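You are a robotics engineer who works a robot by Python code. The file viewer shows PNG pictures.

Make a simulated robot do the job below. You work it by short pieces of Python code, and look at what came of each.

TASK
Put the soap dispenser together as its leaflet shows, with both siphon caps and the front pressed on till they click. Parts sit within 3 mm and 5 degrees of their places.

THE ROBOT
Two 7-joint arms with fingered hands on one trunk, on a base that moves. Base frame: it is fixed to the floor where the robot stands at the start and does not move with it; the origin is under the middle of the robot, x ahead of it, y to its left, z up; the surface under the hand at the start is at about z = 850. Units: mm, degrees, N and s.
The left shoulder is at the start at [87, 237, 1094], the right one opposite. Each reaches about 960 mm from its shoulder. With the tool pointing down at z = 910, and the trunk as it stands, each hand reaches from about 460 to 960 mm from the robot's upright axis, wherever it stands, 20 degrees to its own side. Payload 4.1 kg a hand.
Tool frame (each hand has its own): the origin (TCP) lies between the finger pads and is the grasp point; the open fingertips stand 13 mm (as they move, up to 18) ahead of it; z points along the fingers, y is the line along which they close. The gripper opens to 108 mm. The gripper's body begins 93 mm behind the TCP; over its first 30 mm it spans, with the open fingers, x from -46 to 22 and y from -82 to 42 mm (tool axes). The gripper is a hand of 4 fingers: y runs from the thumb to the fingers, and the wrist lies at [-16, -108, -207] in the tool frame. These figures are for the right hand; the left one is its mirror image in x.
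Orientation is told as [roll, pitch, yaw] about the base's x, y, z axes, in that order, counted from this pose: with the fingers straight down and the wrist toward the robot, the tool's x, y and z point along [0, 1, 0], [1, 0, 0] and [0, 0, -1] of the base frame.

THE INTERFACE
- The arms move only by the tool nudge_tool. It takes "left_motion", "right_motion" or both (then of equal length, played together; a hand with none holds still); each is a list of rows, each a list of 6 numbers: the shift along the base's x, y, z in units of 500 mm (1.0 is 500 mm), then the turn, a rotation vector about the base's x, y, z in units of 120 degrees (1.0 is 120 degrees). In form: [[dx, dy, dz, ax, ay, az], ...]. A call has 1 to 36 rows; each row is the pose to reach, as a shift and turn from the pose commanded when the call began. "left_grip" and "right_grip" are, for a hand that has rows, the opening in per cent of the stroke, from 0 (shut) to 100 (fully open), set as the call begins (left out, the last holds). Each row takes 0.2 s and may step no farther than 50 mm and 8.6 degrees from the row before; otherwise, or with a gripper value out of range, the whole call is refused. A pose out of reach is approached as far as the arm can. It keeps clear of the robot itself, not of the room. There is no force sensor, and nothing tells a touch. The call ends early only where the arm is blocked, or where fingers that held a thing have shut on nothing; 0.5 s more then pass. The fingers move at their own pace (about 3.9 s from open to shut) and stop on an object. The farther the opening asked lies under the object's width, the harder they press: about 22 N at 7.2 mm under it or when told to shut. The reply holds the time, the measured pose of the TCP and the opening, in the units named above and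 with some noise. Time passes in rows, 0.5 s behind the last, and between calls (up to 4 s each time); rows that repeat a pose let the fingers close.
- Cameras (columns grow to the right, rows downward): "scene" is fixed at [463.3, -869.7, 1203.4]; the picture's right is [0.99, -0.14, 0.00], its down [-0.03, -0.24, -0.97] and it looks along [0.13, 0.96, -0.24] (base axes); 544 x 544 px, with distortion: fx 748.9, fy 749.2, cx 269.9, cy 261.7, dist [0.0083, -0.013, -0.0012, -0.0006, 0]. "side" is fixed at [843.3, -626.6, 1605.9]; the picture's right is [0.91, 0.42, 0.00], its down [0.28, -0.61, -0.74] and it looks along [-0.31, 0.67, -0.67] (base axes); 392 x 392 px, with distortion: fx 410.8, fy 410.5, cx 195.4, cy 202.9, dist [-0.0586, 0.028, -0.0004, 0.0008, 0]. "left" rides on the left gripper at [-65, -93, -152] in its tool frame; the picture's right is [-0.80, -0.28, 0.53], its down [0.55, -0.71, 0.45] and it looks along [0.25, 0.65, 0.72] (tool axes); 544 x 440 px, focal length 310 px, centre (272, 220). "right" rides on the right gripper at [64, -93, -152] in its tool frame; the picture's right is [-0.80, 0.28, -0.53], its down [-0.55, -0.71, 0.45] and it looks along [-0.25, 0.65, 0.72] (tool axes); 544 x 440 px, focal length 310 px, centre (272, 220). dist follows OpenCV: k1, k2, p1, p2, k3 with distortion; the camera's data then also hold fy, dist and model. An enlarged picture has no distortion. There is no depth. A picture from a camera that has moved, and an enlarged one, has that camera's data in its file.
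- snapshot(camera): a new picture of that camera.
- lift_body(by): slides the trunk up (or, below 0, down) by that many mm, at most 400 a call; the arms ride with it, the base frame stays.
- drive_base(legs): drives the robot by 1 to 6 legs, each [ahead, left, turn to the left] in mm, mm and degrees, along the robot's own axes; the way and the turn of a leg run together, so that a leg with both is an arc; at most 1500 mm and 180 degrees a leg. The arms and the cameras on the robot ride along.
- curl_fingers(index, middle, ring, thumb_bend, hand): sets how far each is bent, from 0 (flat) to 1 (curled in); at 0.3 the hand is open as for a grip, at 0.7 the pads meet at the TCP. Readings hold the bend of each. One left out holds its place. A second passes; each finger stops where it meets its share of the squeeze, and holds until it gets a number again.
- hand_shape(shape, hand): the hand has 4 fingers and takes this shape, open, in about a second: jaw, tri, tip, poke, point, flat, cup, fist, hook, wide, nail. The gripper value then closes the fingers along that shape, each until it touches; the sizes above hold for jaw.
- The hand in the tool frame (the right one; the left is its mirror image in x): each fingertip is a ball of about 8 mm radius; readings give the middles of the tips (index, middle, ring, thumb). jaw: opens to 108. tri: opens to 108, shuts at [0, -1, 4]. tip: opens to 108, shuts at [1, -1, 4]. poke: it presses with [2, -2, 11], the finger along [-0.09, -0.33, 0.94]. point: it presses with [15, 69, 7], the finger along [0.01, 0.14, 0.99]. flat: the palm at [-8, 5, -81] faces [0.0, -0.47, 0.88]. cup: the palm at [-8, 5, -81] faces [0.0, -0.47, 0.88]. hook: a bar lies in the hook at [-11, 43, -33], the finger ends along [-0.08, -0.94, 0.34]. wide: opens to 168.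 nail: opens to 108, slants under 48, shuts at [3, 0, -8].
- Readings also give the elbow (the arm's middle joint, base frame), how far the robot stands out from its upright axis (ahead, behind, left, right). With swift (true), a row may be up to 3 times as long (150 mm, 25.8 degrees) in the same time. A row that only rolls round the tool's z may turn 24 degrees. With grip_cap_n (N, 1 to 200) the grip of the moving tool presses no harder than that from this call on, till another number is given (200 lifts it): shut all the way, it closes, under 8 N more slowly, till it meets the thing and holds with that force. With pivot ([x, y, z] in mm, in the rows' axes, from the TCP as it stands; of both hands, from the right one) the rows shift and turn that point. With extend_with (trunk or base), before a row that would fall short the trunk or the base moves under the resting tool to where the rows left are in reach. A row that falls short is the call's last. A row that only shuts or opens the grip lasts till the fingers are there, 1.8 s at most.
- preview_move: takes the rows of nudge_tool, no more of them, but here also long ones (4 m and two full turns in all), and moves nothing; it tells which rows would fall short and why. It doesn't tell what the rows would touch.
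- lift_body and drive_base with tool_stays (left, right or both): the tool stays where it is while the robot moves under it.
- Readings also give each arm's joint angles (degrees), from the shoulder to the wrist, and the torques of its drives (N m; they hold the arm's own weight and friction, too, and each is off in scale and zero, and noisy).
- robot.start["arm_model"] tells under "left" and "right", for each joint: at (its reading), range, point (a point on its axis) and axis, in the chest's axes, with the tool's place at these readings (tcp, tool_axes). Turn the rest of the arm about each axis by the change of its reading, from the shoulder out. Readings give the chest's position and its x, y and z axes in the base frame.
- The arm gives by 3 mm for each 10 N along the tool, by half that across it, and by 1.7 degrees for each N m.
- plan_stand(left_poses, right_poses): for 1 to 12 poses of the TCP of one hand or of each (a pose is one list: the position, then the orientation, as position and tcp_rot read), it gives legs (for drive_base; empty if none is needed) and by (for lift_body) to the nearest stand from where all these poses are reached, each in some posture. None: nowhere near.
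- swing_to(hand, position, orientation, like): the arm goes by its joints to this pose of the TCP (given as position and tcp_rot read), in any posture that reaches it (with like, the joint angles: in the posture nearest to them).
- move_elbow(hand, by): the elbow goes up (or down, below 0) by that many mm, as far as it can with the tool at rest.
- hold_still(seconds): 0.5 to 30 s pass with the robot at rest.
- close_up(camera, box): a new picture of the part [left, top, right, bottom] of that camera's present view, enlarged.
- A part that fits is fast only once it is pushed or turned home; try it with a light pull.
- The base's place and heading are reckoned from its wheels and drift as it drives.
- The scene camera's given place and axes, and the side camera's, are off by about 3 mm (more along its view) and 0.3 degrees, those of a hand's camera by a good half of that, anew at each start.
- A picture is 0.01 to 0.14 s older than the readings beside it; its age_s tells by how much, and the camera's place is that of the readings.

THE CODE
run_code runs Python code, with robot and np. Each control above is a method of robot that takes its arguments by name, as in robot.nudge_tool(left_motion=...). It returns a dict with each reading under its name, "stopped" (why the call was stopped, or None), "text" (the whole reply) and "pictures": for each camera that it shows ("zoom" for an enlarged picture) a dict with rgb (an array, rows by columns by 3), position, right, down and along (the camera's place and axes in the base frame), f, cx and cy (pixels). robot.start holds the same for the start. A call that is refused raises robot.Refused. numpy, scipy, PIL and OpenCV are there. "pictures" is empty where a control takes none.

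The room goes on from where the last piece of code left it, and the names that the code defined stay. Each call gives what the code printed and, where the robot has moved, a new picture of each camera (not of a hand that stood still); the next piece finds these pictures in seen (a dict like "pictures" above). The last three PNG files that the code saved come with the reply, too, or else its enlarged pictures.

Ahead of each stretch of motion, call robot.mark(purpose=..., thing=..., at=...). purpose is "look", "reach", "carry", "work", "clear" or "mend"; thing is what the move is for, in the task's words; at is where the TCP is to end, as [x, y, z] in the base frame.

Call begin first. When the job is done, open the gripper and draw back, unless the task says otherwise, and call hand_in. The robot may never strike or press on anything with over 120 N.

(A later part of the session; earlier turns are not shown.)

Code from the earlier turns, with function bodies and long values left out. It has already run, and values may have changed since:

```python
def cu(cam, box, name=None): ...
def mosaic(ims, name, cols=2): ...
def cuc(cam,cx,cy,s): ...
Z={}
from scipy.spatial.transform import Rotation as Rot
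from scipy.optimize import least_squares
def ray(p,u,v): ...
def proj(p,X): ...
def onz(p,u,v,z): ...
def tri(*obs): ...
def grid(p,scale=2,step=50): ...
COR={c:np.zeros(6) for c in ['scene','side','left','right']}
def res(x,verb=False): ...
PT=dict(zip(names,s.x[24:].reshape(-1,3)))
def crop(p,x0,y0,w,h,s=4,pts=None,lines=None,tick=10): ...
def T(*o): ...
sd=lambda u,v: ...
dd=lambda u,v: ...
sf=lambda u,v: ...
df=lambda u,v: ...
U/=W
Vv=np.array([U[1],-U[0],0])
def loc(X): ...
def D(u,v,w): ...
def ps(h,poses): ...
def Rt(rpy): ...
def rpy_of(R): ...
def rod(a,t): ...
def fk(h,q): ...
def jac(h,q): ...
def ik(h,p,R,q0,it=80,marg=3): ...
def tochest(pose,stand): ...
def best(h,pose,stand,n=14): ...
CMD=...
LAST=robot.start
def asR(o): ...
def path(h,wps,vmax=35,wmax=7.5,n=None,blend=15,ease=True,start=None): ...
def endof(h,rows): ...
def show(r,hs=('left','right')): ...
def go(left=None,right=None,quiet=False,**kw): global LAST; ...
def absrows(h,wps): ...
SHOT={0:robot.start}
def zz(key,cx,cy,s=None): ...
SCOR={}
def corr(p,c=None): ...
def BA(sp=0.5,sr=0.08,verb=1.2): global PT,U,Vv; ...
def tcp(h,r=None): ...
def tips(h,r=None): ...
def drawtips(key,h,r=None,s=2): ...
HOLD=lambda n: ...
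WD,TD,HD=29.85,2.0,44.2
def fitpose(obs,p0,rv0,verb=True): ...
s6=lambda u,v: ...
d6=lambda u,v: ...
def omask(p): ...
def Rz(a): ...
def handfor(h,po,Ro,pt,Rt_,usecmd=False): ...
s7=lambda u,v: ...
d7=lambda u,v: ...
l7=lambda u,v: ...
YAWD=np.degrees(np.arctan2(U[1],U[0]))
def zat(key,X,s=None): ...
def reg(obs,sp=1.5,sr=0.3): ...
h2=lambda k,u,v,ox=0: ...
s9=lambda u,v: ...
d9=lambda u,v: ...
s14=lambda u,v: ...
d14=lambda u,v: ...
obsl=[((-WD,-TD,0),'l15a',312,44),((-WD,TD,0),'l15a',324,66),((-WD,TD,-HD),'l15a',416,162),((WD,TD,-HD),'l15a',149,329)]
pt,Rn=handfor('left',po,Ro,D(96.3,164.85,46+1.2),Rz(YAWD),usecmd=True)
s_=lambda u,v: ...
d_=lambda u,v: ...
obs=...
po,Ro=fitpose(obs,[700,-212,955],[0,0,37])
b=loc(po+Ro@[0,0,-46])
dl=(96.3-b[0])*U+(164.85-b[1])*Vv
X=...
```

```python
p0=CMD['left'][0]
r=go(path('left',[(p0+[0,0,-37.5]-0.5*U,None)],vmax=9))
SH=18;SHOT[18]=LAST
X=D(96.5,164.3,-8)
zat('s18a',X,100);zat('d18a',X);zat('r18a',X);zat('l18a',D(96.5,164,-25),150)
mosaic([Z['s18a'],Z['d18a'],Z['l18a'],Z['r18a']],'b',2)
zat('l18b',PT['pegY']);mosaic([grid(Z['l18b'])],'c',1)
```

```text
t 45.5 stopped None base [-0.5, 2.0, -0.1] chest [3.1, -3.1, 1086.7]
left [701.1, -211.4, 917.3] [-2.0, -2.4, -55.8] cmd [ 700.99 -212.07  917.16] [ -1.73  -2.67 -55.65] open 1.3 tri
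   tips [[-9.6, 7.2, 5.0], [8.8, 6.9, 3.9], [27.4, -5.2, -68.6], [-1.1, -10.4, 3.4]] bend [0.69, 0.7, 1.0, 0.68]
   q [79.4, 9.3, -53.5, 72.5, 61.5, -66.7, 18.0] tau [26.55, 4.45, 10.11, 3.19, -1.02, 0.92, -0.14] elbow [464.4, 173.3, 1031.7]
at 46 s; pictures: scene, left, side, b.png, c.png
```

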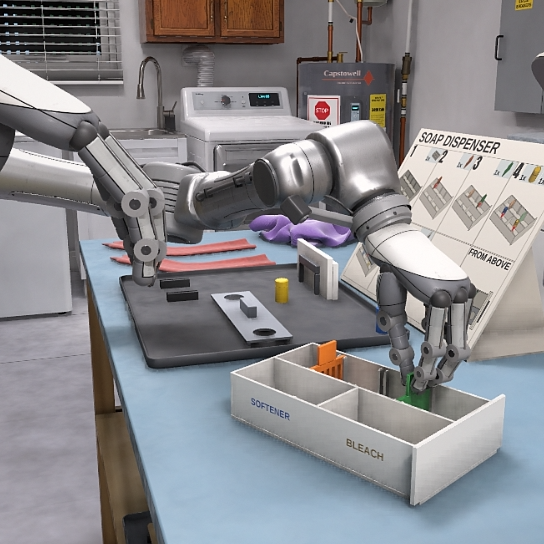

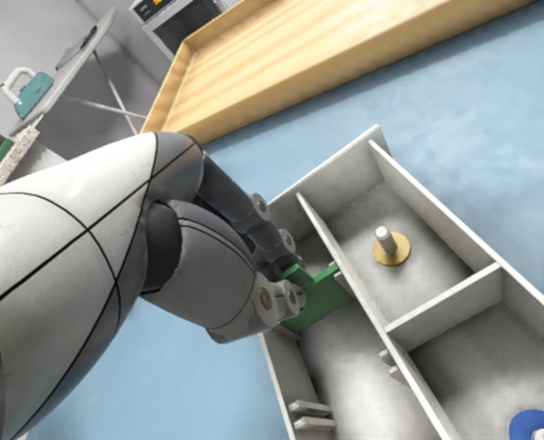

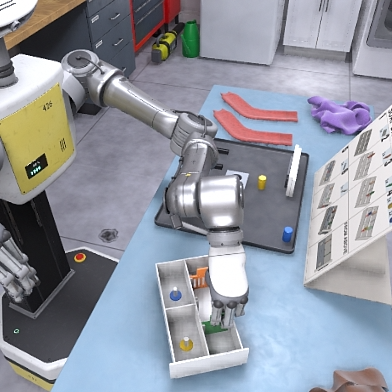

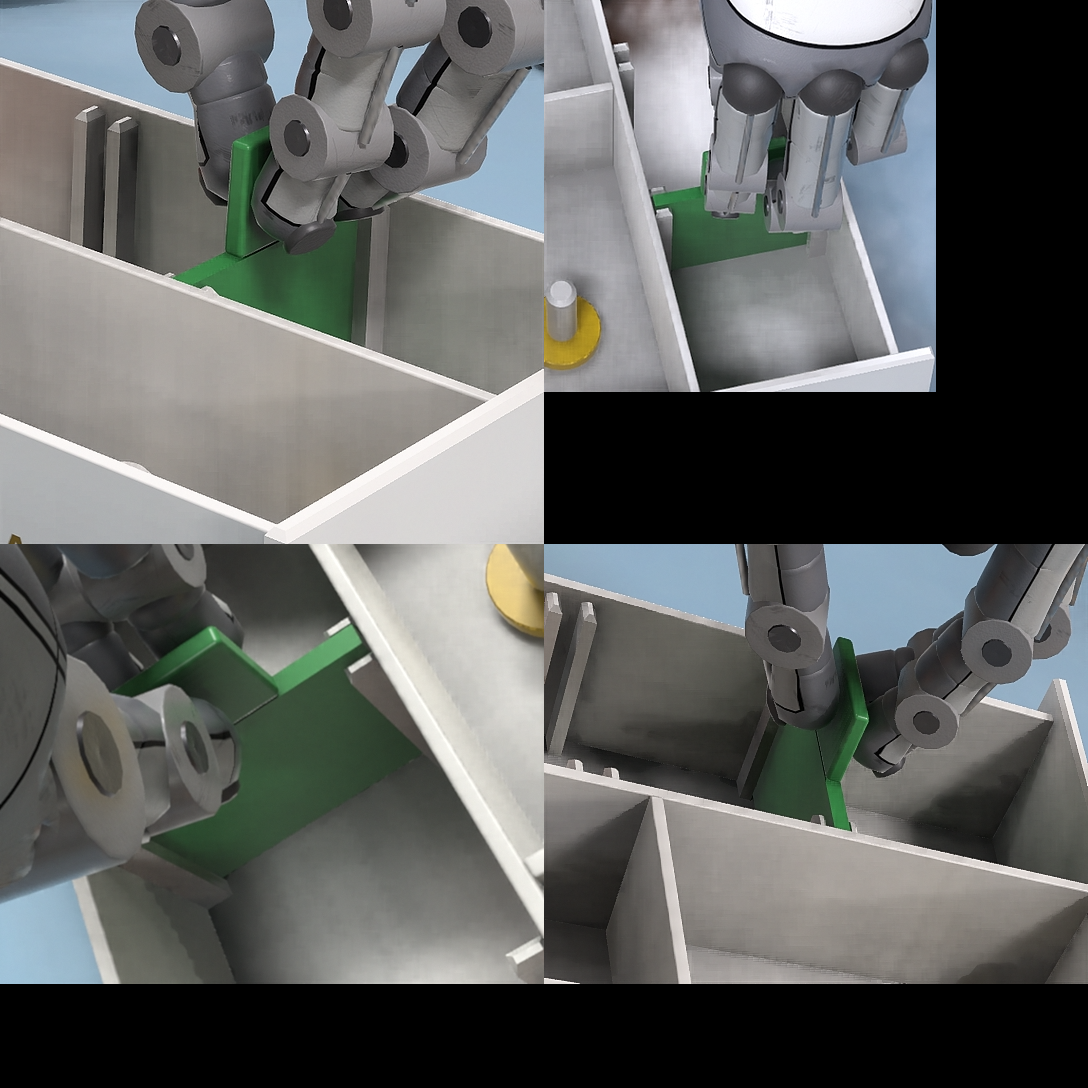

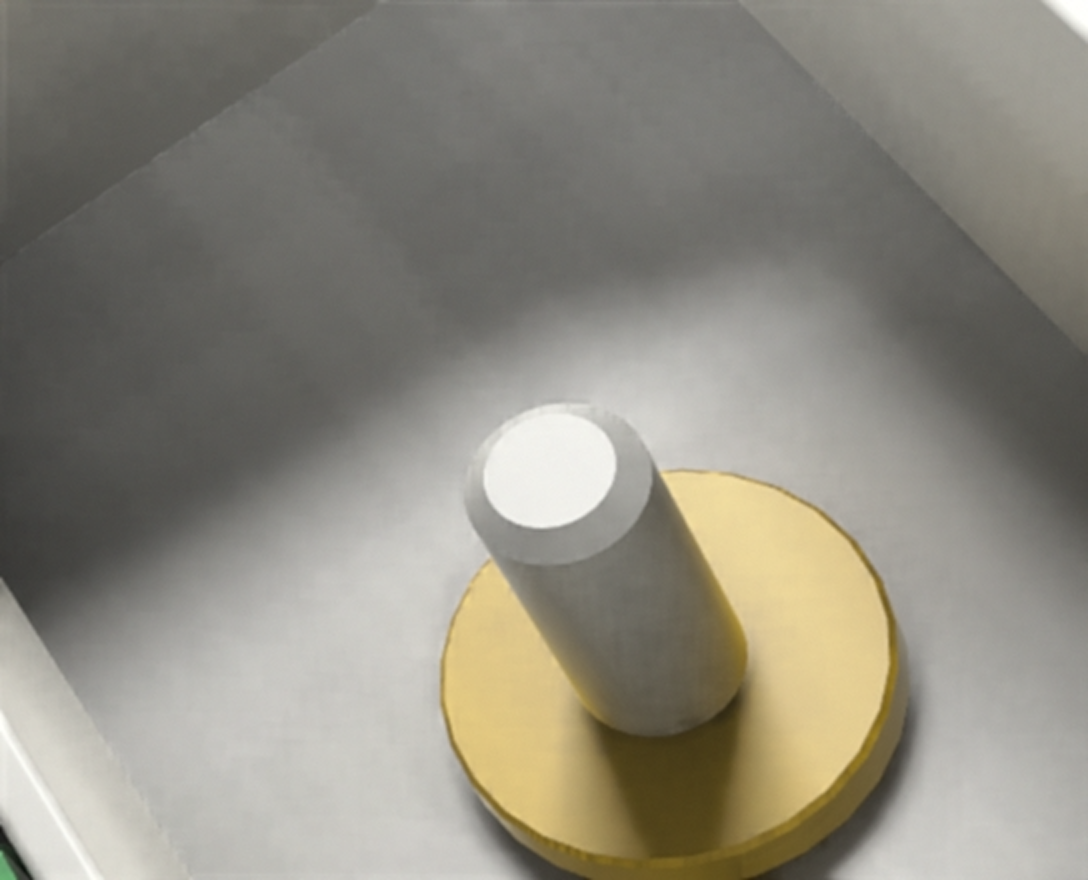

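```python
p0=CMD['left'][0]
robot.mark(purpose='clear',thing='green divider',at=[701,-212,917])
r=go(HOLD(1),left_grip=15,quiet=True)
def capgrasp(top,yaw):
    R=Rt([0,0,yaw]);return np.array([top[0],top[1],top[2]-8])-1.75*R[:,1]+1.0*R[:,0]
g=capgrasp(PT['yel'],-75);print(g)
robot.mark(purpose='reach',thing='yellow siphon cap',at=[float(x) for x in g])
rows=path('left',[(p0+[0,0,55],None),(g+[0,0,85],[0,0,-75]),(g,None)],vmax=42,blend=14)
print((np.array(rows)[:,:3]*500+p0).round())
r=go(rows,left_grip=34)
SH=19;SHOT[19]=LAST
X=PT['yel']+[0,0,-10]
zat('s19a',X,92);zat('d19a',X);zat('l19a',X,120);zat('s19b',D(96.5,164,-5),92)
mosaic([Z['s19a'],Z['d19a'],Z['l19a'],Z['s19b']],'b',2)
```

```text
[635.94 264.98 882.98]
[[ 701. -212.  932.]
 [ 701. -210.  959.]
 [ 697. -182.  972.]
 [ 691. -142.  972.]
 [ 686. -101.  971.]
 [ 680.  -60.  971.]
 [ 675.  -20.  970.]
 [ 669.   21.  970.]
 [ 664.   62.  970.]
 [ 658.  102.  969.]
 [ 653.  143.  969.]
 [ 647.  184.  969.]
 [ 641.  224.  968.]
 [ 637.  259.  962.]
 [ 636.  265.  927.]
 [ 636.  265.  897.]
 [ 636.  265.  883.]]
t 51.6 stopped None base [-0.5, 2.0, -0.1] chest [3.7, -0.4, 1084.8]
left [635.7, 263.5, 883.5] [0.1, -0.1, -74.8] cmd [635.94 264.98 882.98] [  0.   0. -75.] open 33.8 tri
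   tips [[-9.3, 26.6, 4.6], [8.4, 26.0, 3.3], [27.1, -6.2, -60.4], [1.8, -26.0, 2.4]] bend [0.56, 0.56, 0.95, 0.58]
   q [48.4, 59.3, -29.3, 103.0, 96.4, -78.9, -29.9] tau [21.64, 10.74, 10.99, 2.38, -0.36, 0.7, -0.14] elbow [325.6, 522.7, 998.5]
at 52 s; pictures: scene, left, side, b.png
```

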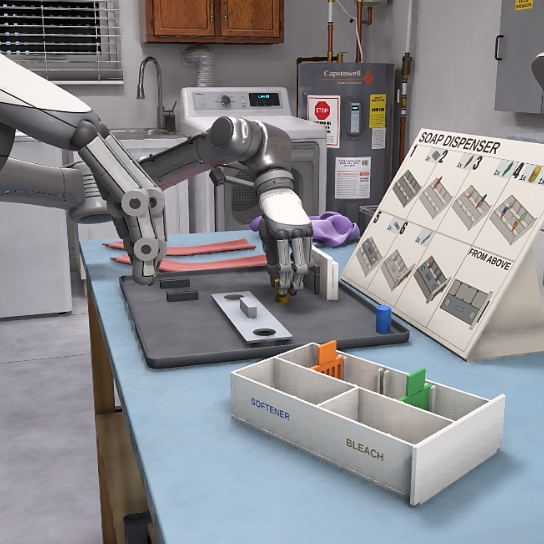

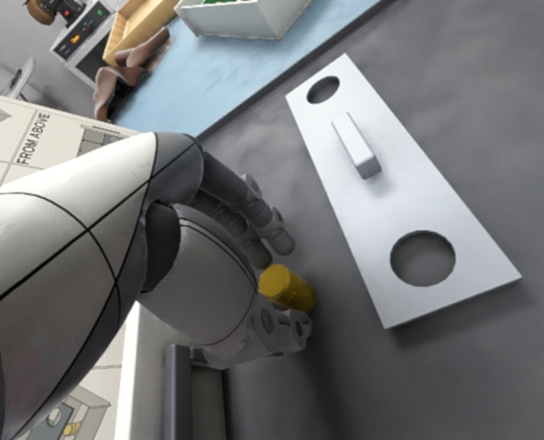

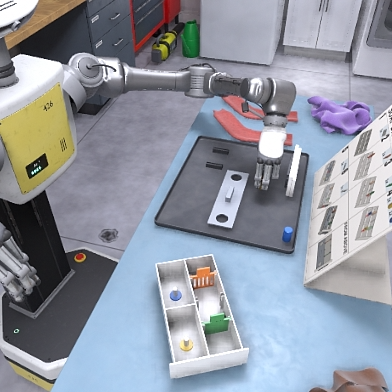

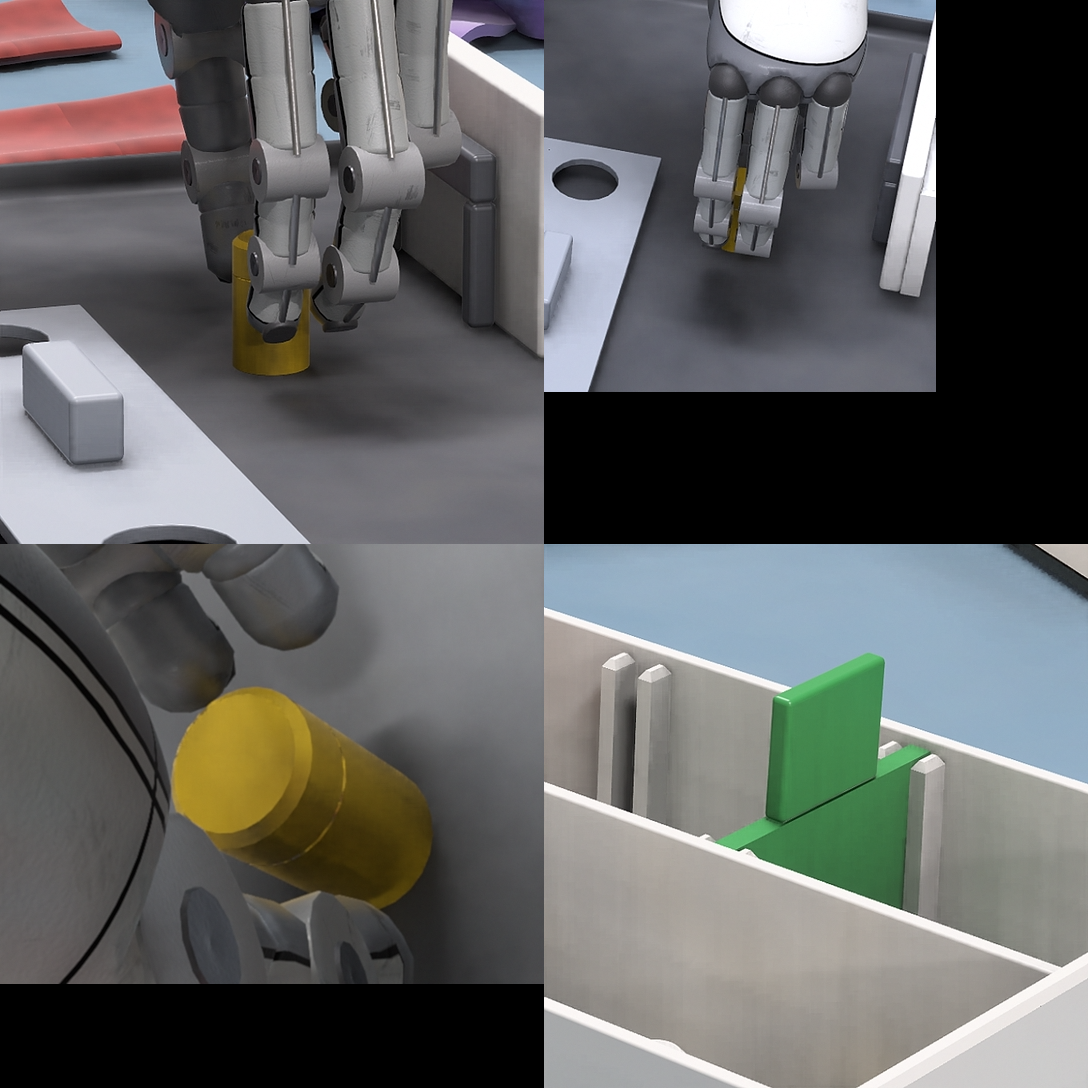

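```python
X1=onz(corr(Z['l19a']),232,218,891);p,R=tcp('left');c=R.T@(X1-p);print(X1,c)
if abs(c[0]+1)<1.5 and abs(c[1]-1.5)<2.5:
    r=go(HOLD(1),left_grip=0,grip_cap_n=5)
    SH=20;SHOT[20]=LAST
    zat('s20a',X,92);zat('d20a',X);zat('l20a',X,120)
    mosaic([Z['s20a'],Z['d20a'],Z['l20a']],'b',3)
```

```text
[635.52 265.99 891.  ] [ 0.49 -2.43 -7.5 ]
at 52 s; pictures: none, as the robot has not moved
```

```python
ims=[]
for n in ['C1','C2','C3','C4']:
    p=zat('l19'+n,PT[n]);print(n,proj(corr(p),PT[n]));ims.append(p)
mosaic(ims,'a',2)
```

```text
C1 [[390.6  220.02]]
C2 [[271.81 219.85]]
C3 [[272.   220.02]]
C4 [[271.91 220.08]]
at 52 s; pictures: a.png
```

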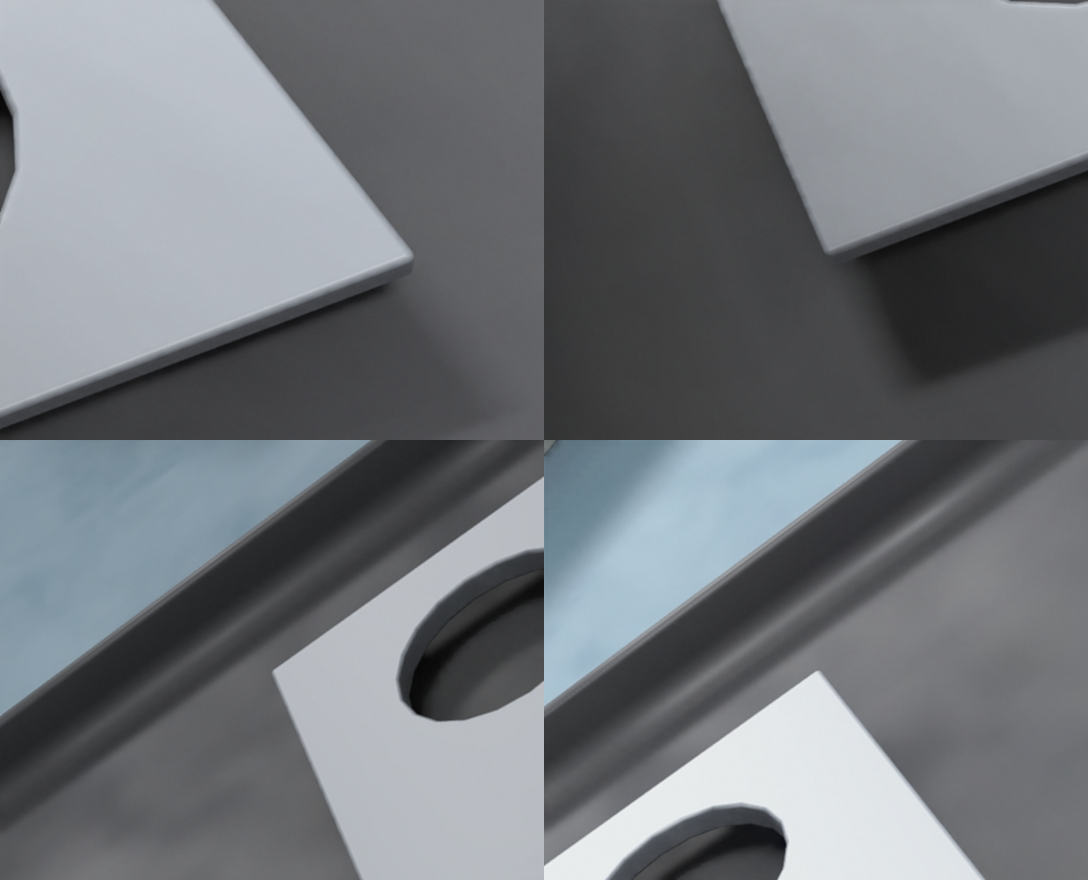

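```python
reg([('C1','l19C1',413,256),('C2','l19C2',282,252),('C3','l19C3',272,231),('C4','l19C4',274,230),('yel','l19a',232,218)],sp=2)
def truetool(key,h):
    # true tool pose from the registered hand camera
    p=Z[key];a=corr(p,COR[p['cam']]);b=corr(p)
    Ra=np.stack([a['right'],a['down'],a['along']],1);Rb=np.stack([b['right'],b['down'],b['along']],1)
    dR=Rb@Ra.T;t,R=tcp(h,SHOT[p['shot']]);return b['position']+dR@(t-a['position']),dR@R
pt_,Rt_=truetool('l19a','left');print(pt_,rpy_of(Rt_));c=Rt_.T@(PT['yel']-pt_);print(c)
dl=Rt_@(c-[-0.7,1.3,-8]);dl[2]=0;print(dl)
if np.linalg.norm(dl)<6:
    r=go(path('left',[(CMD['left'][0]+dl,None)],n=1),left_grip=28,grip_cap_n=5)
    r=go(HOLD(1),left_grip=0,grip_cap_n=5)
    SH=20;SHOT[20]=LAST
    zat('s20a',X,92);zat('d20a',X);zat('l20a',X,120)
    mosaic([Z['s20a'],Z['d20a'],Z['l20a']],'b',3)
```

```text
reg left 19 [-0.52 -2.13  1.9   0.05  0.11 -0.01] res [-0.6 -1.3  0.   2.1  0.1 -0.4  0.3  0.2  0.5 -0.9]
[635.82 260.51 883.23] [  0.    -0.08 -74.88]
[ 0.27 -2.53 -7.76]
[-0.06  3.95  0.  ]
t 52.3 stopped None base [-0.5, 2.0, -0.1] chest [3.7, -0.3, 1084.8]
left [636.2, 269.2, 880.7] [0.0, 0.0, -74.9] cmd [635.87 268.94 882.98] [  0.   0. -75.] open 30.3 tri
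   tips [[-9.0, 23.6, 4.1], [9.3, 24.3, 3.6], [26.8, -8.2, -60.1], [1.5, -23.6, 3.3]] bend [0.58, 0.58, 0.95, 0.59]
   q [48.2, 59.5, -29.1, 102.6, 96.6, -79.0, -30.6] tau [21.31, 10.85, 10.81, 1.75, -0.35, 0.68, -0.09] elbow [321.5, 524.5, 997.8]
t 53.8 stopped None base [-0.5, 2.0, -0.1] chest [3.7, -0.4, 1084.8]
left [636.2, 269.1, 880.8] [0.0, 0.0, -74.9] cmd [635.87 268.94 882.98] [  0.   0. -75.] open 12.9 tri
   tips [[-8.5, 14.0, 4.3], [9.9, 15.1, 4.3], [26.6, -7.4, -64.7], [0.1, -15.2, 2.9]] bend [0.65, 0.65, 0.98, 0.65]
   q [48.3, 59.5, -29.2, 102.6, 96.6, -79.0, -30.5] tau [20.68, 10.87, 11.1, 1.85, -0.32, 0.72, -0.12] elbow [324.2, 525.6, 997.8]
at 54 s; pictures: scene, left, side, b.png
```

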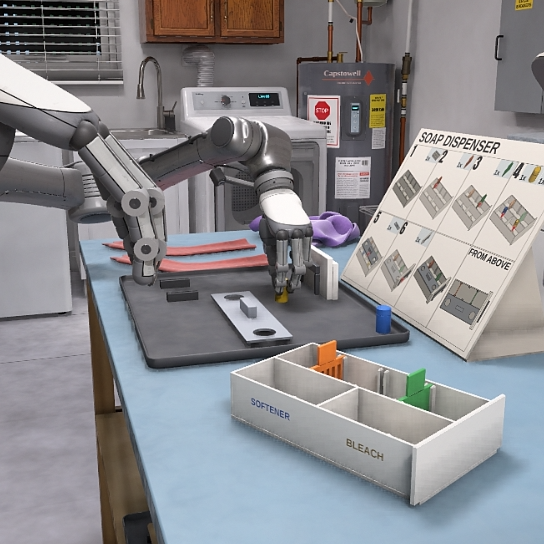

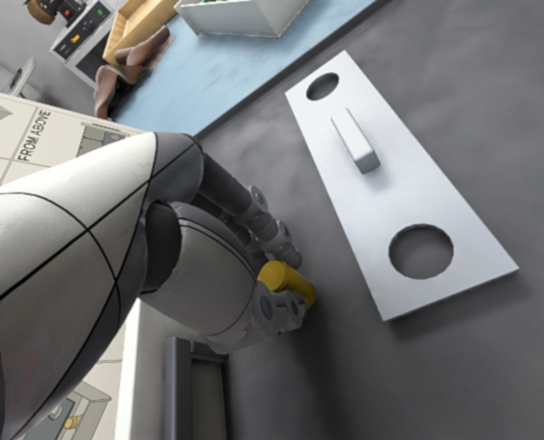

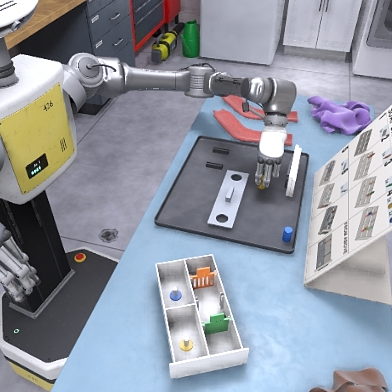

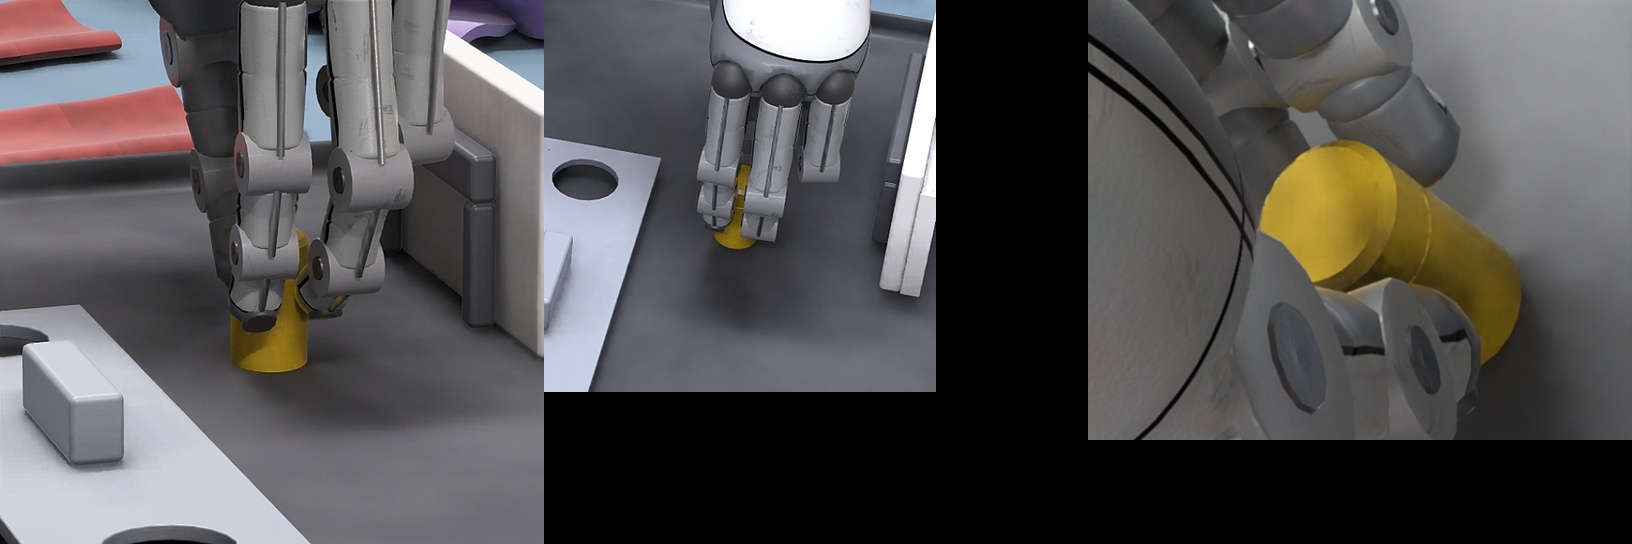

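```python
YP=YAWD-90
R=Rt([0,0,YP]);pt=np.array([*PT['pegY'][:2],934])-1.3*R[:,1]+0.7*R[:,0]+[0,1.5,0]
robot.mark(purpose='carry',thing='yellow siphon cap',at=[float(pt[0]),float(pt[1]),887])
p0=CMD['left'][0]
rows=path('left',[(p0+[0,-8,85],None),(pt+[0,10,45],[0,0,YP]),(pt,None)],vmax=40,blend=16)
print((np.array(rows)[:,:3]*500+p0).round())
r=go(rows)
SH=21;SHOT[21]=LAST
X=pt+[0,0,-15]
zat('s21a',X,100);zat('d21a',X+[0,0,-10]);zat('r21a',X+[0,0,-10]);zat('l21a',X,120)
mosaic([grid(Z['s21a'])[:900,200:950],grid(Z['d21a'],3)[100:1000,250:1000]],'a',2);mosaic([grid(Z['l21a'])],'b',1);mosaic([grid(Z['r21a'])],'c',1)
```

```text
[[ 636.  268.  896.]
 [ 636.  265.  923.]
 [ 636.  259.  957.]
 [ 637.  231.  968.]
 [ 638.  194.  969.]
 [ 640.  156.  970.]
 [ 641.  119.  971.]
 [ 643.   81.  972.]
 [ 644.   43.  973.]
 [ 645.    6.  973.]
 [ 647.  -32.  974.]
 [ 648.  -69.  975.]
 [ 650. -107.  976.]
 [ 651. -144.  977.]
 [ 652. -182.  978.]
 [ 654. -219.  978.]
 [ 655. -249.  969.]
 [ 655. -258.  947.]
 [ 655. -261.  934.]]
t 58.8 stopped None base [-0.5, 2.0, -0.1] chest [3.1, -2.4, 1084.9]
left [654.9, -259.7, 934.0] [-0.2, 0.1, -52.9] cmd [ 654.91 -260.75  934.  ] [  0.     0.   -52.77] open 12.2 tri
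   tips [[-9.5, 13.1, 4.9], [9.9, 14.2, 4.2], [26.7, -5.5, -68.9], [-0.3, -15.9, 2.5]] bend [0.65, 0.65, 1.0, 0.66]
   q [83.8, 5.2, -56.9, 75.0, 58.3, -71.3, 29.5] tau [25.29, 4.3, 10.17, 2.07, -1.05, 0.72, -0.18] elbow [459.7, 140.1, 1049.8]
at 59 s; pictures: scene, left, side, a.png, b.png, c.png
```

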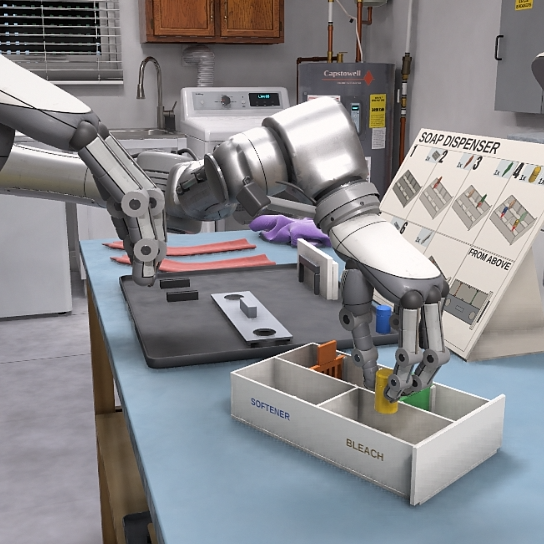

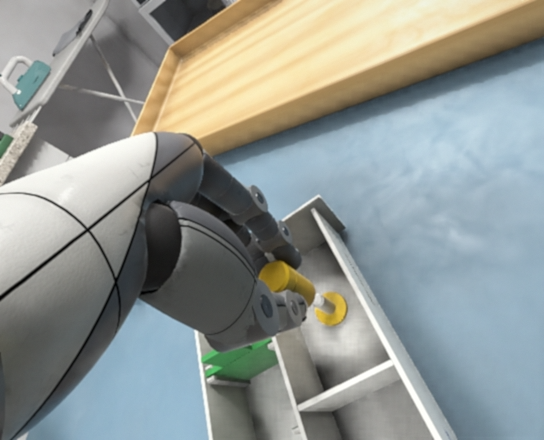

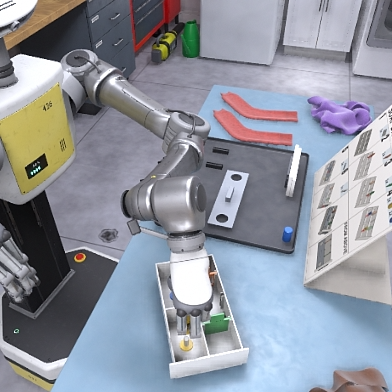

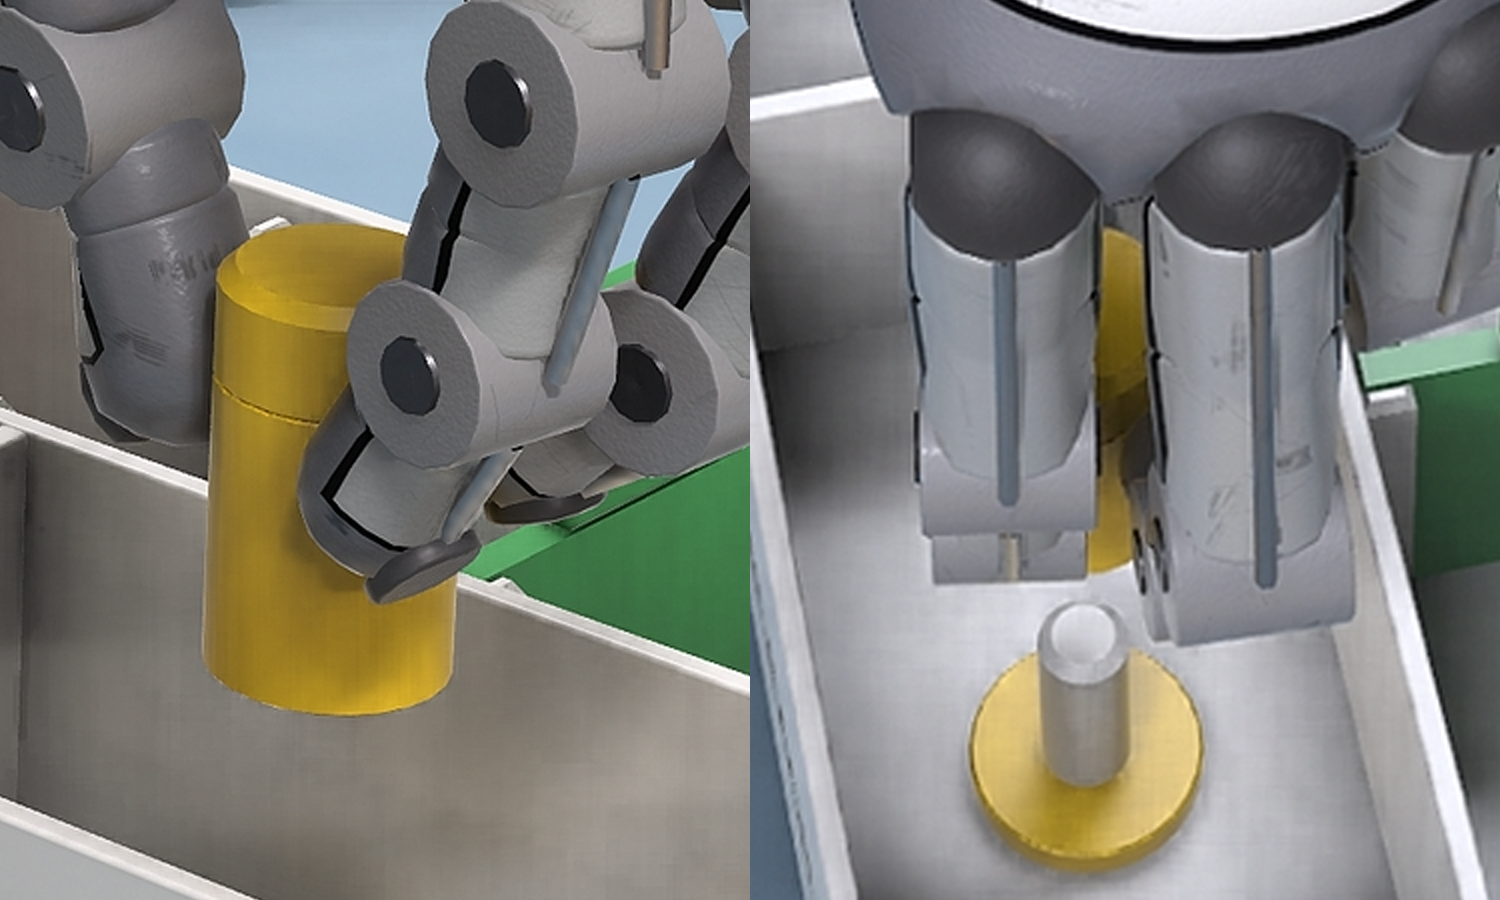

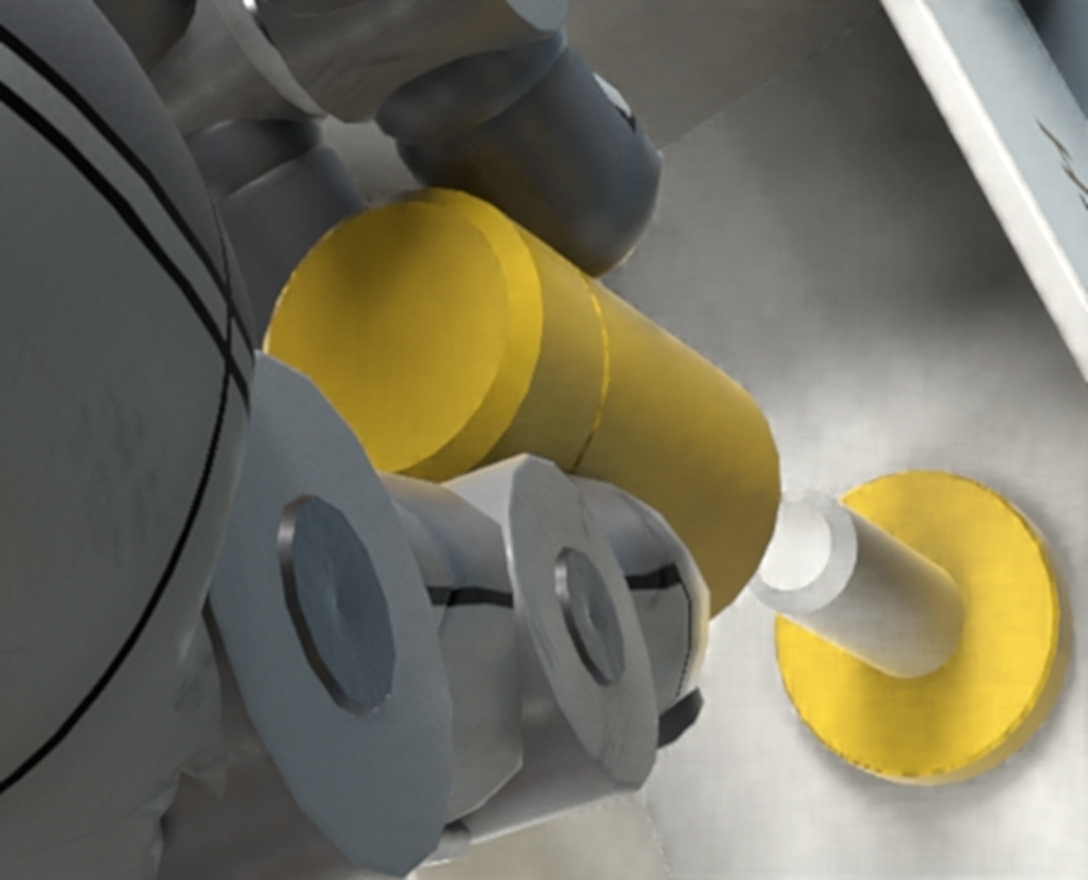

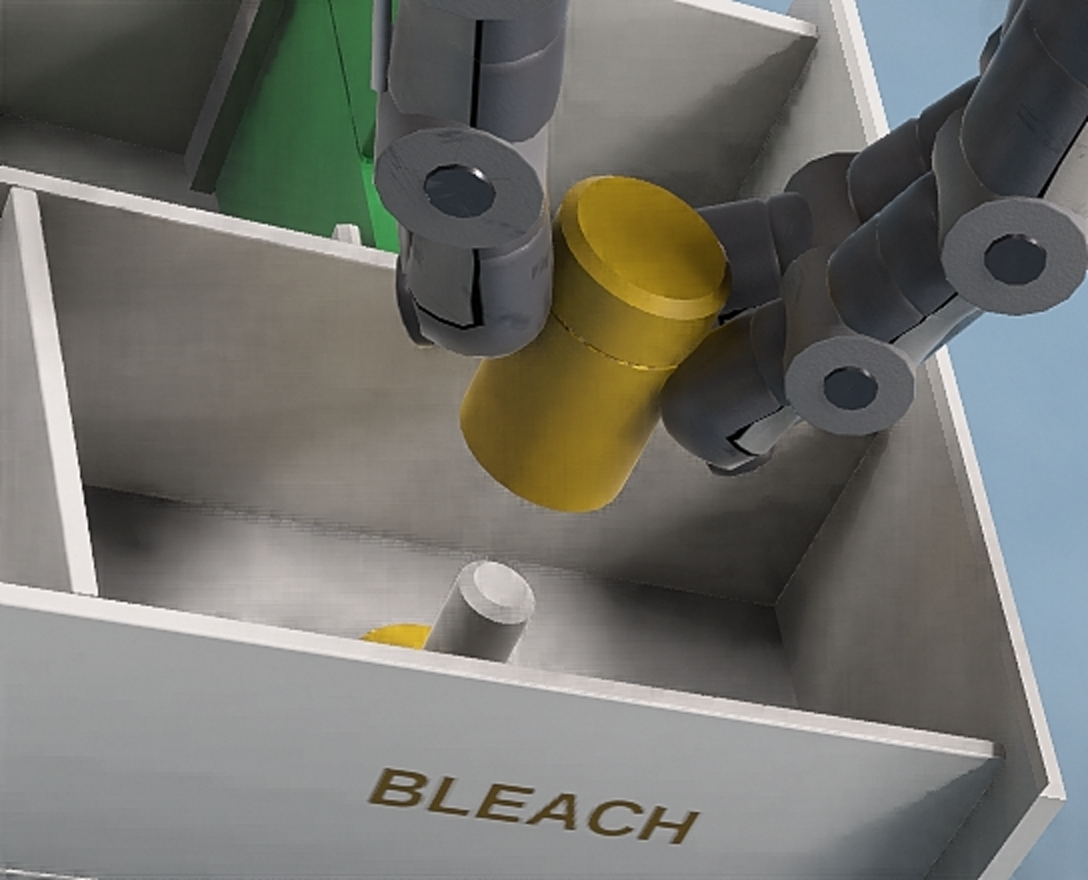

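```python
RC,HC=10.2,36.3
def fitcyl(side,bot,top,b0,verb=True,Rfree=True):
    P={o[0]:corr(Z[o[0]]) for o in side+bot+top}
    def f(x):
        b=x[:3];a=np.array([x[3],x[4],1.]);a/=np.linalg.norm(a);Rr=x[5];r=[]
        for k,u,v in side:
            o,d=ray(P[k],u,v);n=np.cross(d,a);r.append(abs((o-b)@n)/np.linalg.norm(n)-Rr)
        for k,u,v in bot:
            o,d=ray(P[k],u,v);X=o+d*((b-o)@a)/(d@a);r.append((np.linalg.norm(X-b)-Rr)*abs(d@a))
        for k,u,v in top:
            o,d=ray(P[k],u,v);e=b+a*HC-o;r+=list(e-d*(e@d))
        r.append((Rr-RC)*0.5)
        return np.array(r)
    s=least_squares(f,np.r_[b0,0,0,RC]);a=np.array([s.x[3],s.x[4],1.]);a/=np.linalg.norm(a)
    if verb: print('bottom',s.x[:3],loc(s.x[:3]),'tilt u,v',np.degrees([a@U,a@Vv]),'R',s.x[5],'res',s.fun.round(2))
    return s.x[:3],a
s_=lambda u,v:('s21a',(u+200)/2-.25,v/2-.25)
d_=lambda u,v:('d21a',(u-750+250)/3-.33,(v+100)/3-.33)
print('peg in side',loc(onz(corr(Z['d21a']),*d_(1083,633)[1:],PT['pegY'][2])),loc(PT['pegY']))
SCOR[('right',21)]=SCOR[('right',8)]
print(proj(corr(Z['r21a']),[PT['pegY'],PT['FLt']])*2+.5)
reg([('pegY',*h2('r21a',500,590)),('FLt',*h2('r21a',1066,797))],sp=0.7,sr=0.12)
reg([('pegY',*h2('l21a',794,545)),(PT['pegY']+[0,0,-24],*h2('l21a',917,622))],sp=2,sr=0.15)
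side=[s_(216,290),s_(208,500),s_(203,650),s_(456,610),s_(453,670)]+[h2('r21a',*q) for q in [(466,395),(487,360),(660,410),(622,488)]]
bot=[s_(330,715),s_(250,700),s_(420,703),d_(1095,573)]+[h2('r21a',*q) for q in [(570,512),(500,485),(461,425)]]
top=[h2('r21a',651,238)]
b,a=fitcyl(side,bot,top,[655,-263,907])
b,a=fitcyl(side+[h2('l21a',530,233),h2('l21a',735,381)],bot+[h2('l21a',780,480),h2('l21a',745,586)],top+[h2('l21a',388,338)],[655,-263,907])
```

```text
peg in side [ 33.   179.15 -19.96] [ 32.96 179.2  -19.96]
[[ 484.23  596.5 ]
 [1049.78  808.14]]
reg right 21 [-0.21  0.16 -0.02 -0.04 -0.06  0.06] res [ 0.3 -0.9 -0.4  1. ]
reg left 21 [-1.16 -0.37  1.32  0.06 -0.06 -0.01] res [ 0.4  0.8 -0.5 -0.9]
bottom [ 654.01 -260.68  908.25] [ 33.89 176.1    5.41] tilt u,v [-0.57  0.05] R 10.331618401646423 res [-0.02  0.13  0.17  0.08  0.02  0.13 -0.27 -0.38  0.08 -0.07  0.06 -0.05  0.27 -0.14 -0.03 -0.01 -0.    0.1   0.02  0.07]
bottom [ 654.04 -260.7   908.26] [ 33.91 176.13   5.41] tilt u,v [-0.87 -0.14] R 10.31745331651157 res [-0.16  0.1   0.22  0.09 -0.    0.17 -0.24 -0.38  0.07  0.11  0.06 -0.08  0.03 -0.04  0.28 -0.15 -0.04  0.01 -0.05 -0.05 -0.08  0.09 -0.07  0.19
 -0.09  0.16  0.06]
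at 59 s; pictures: none, as the robot has not moved
```

```python
def Rfrom(a):
    v=np.cross([0,0,1],a);return Rot.from_rotvec(v).as_matrix()
pt,Rn=handfor('left',b,Rfrom(a),PT['pegY']+[0,0,2.5],np.eye(3),usecmd=True);print(pt,rpy_of(Rn))
r=go(path('left',[(pt,Rn)],vmax=10))
SH=22;SHOT[22]=LAST
X=PT['pegY']+[0,0,15]
zat('s22a',X,100);zat('d22a',X+[0,0,-10]);zat('r22a',X);zat('l22a',X,120)
mosaic([grid(Z['s22a'])[:900,200:950],grid(Z['d22a'],3)[100:1000,250:1000]],'a',2);mosaic([grid(Z['l22a'])],'b',1);mosaic([grid(Z['r22a'])],'c',1)
```

```text
[ 656.36 -263.58  911.11] [ -0.87   0.14 -52.77]
t 60.3 stopped None base [-0.5, 2.0, -0.1] chest [3.1, -2.4, 1084.9]
left [655.5, -263.1, 910.6] [-0.8, 0.2, -52.8] cmd [ 656.36 -263.58  911.11] [ -0.87   0.14 -52.77] open 11.9 tri
   tips [[-9.5, 13.1, 4.9], [9.9, 14.2, 4.2], [26.7, -5.5, -68.9], [-0.3, -15.9, 2.5]] bend [0.65, 0.65, 1.0, 0.66]
   q [82.1, 4.2, -57.8, 73.6, 57.4, -69.5, 28.9] tau [24.98, 5.16, 10.18, 2.5, -1.1, 0.75, -0.06] elbow [454.6, 134.9, 1037.2]
at 60 s; pictures: scene, left, side, a.png, b.png, c.png
```

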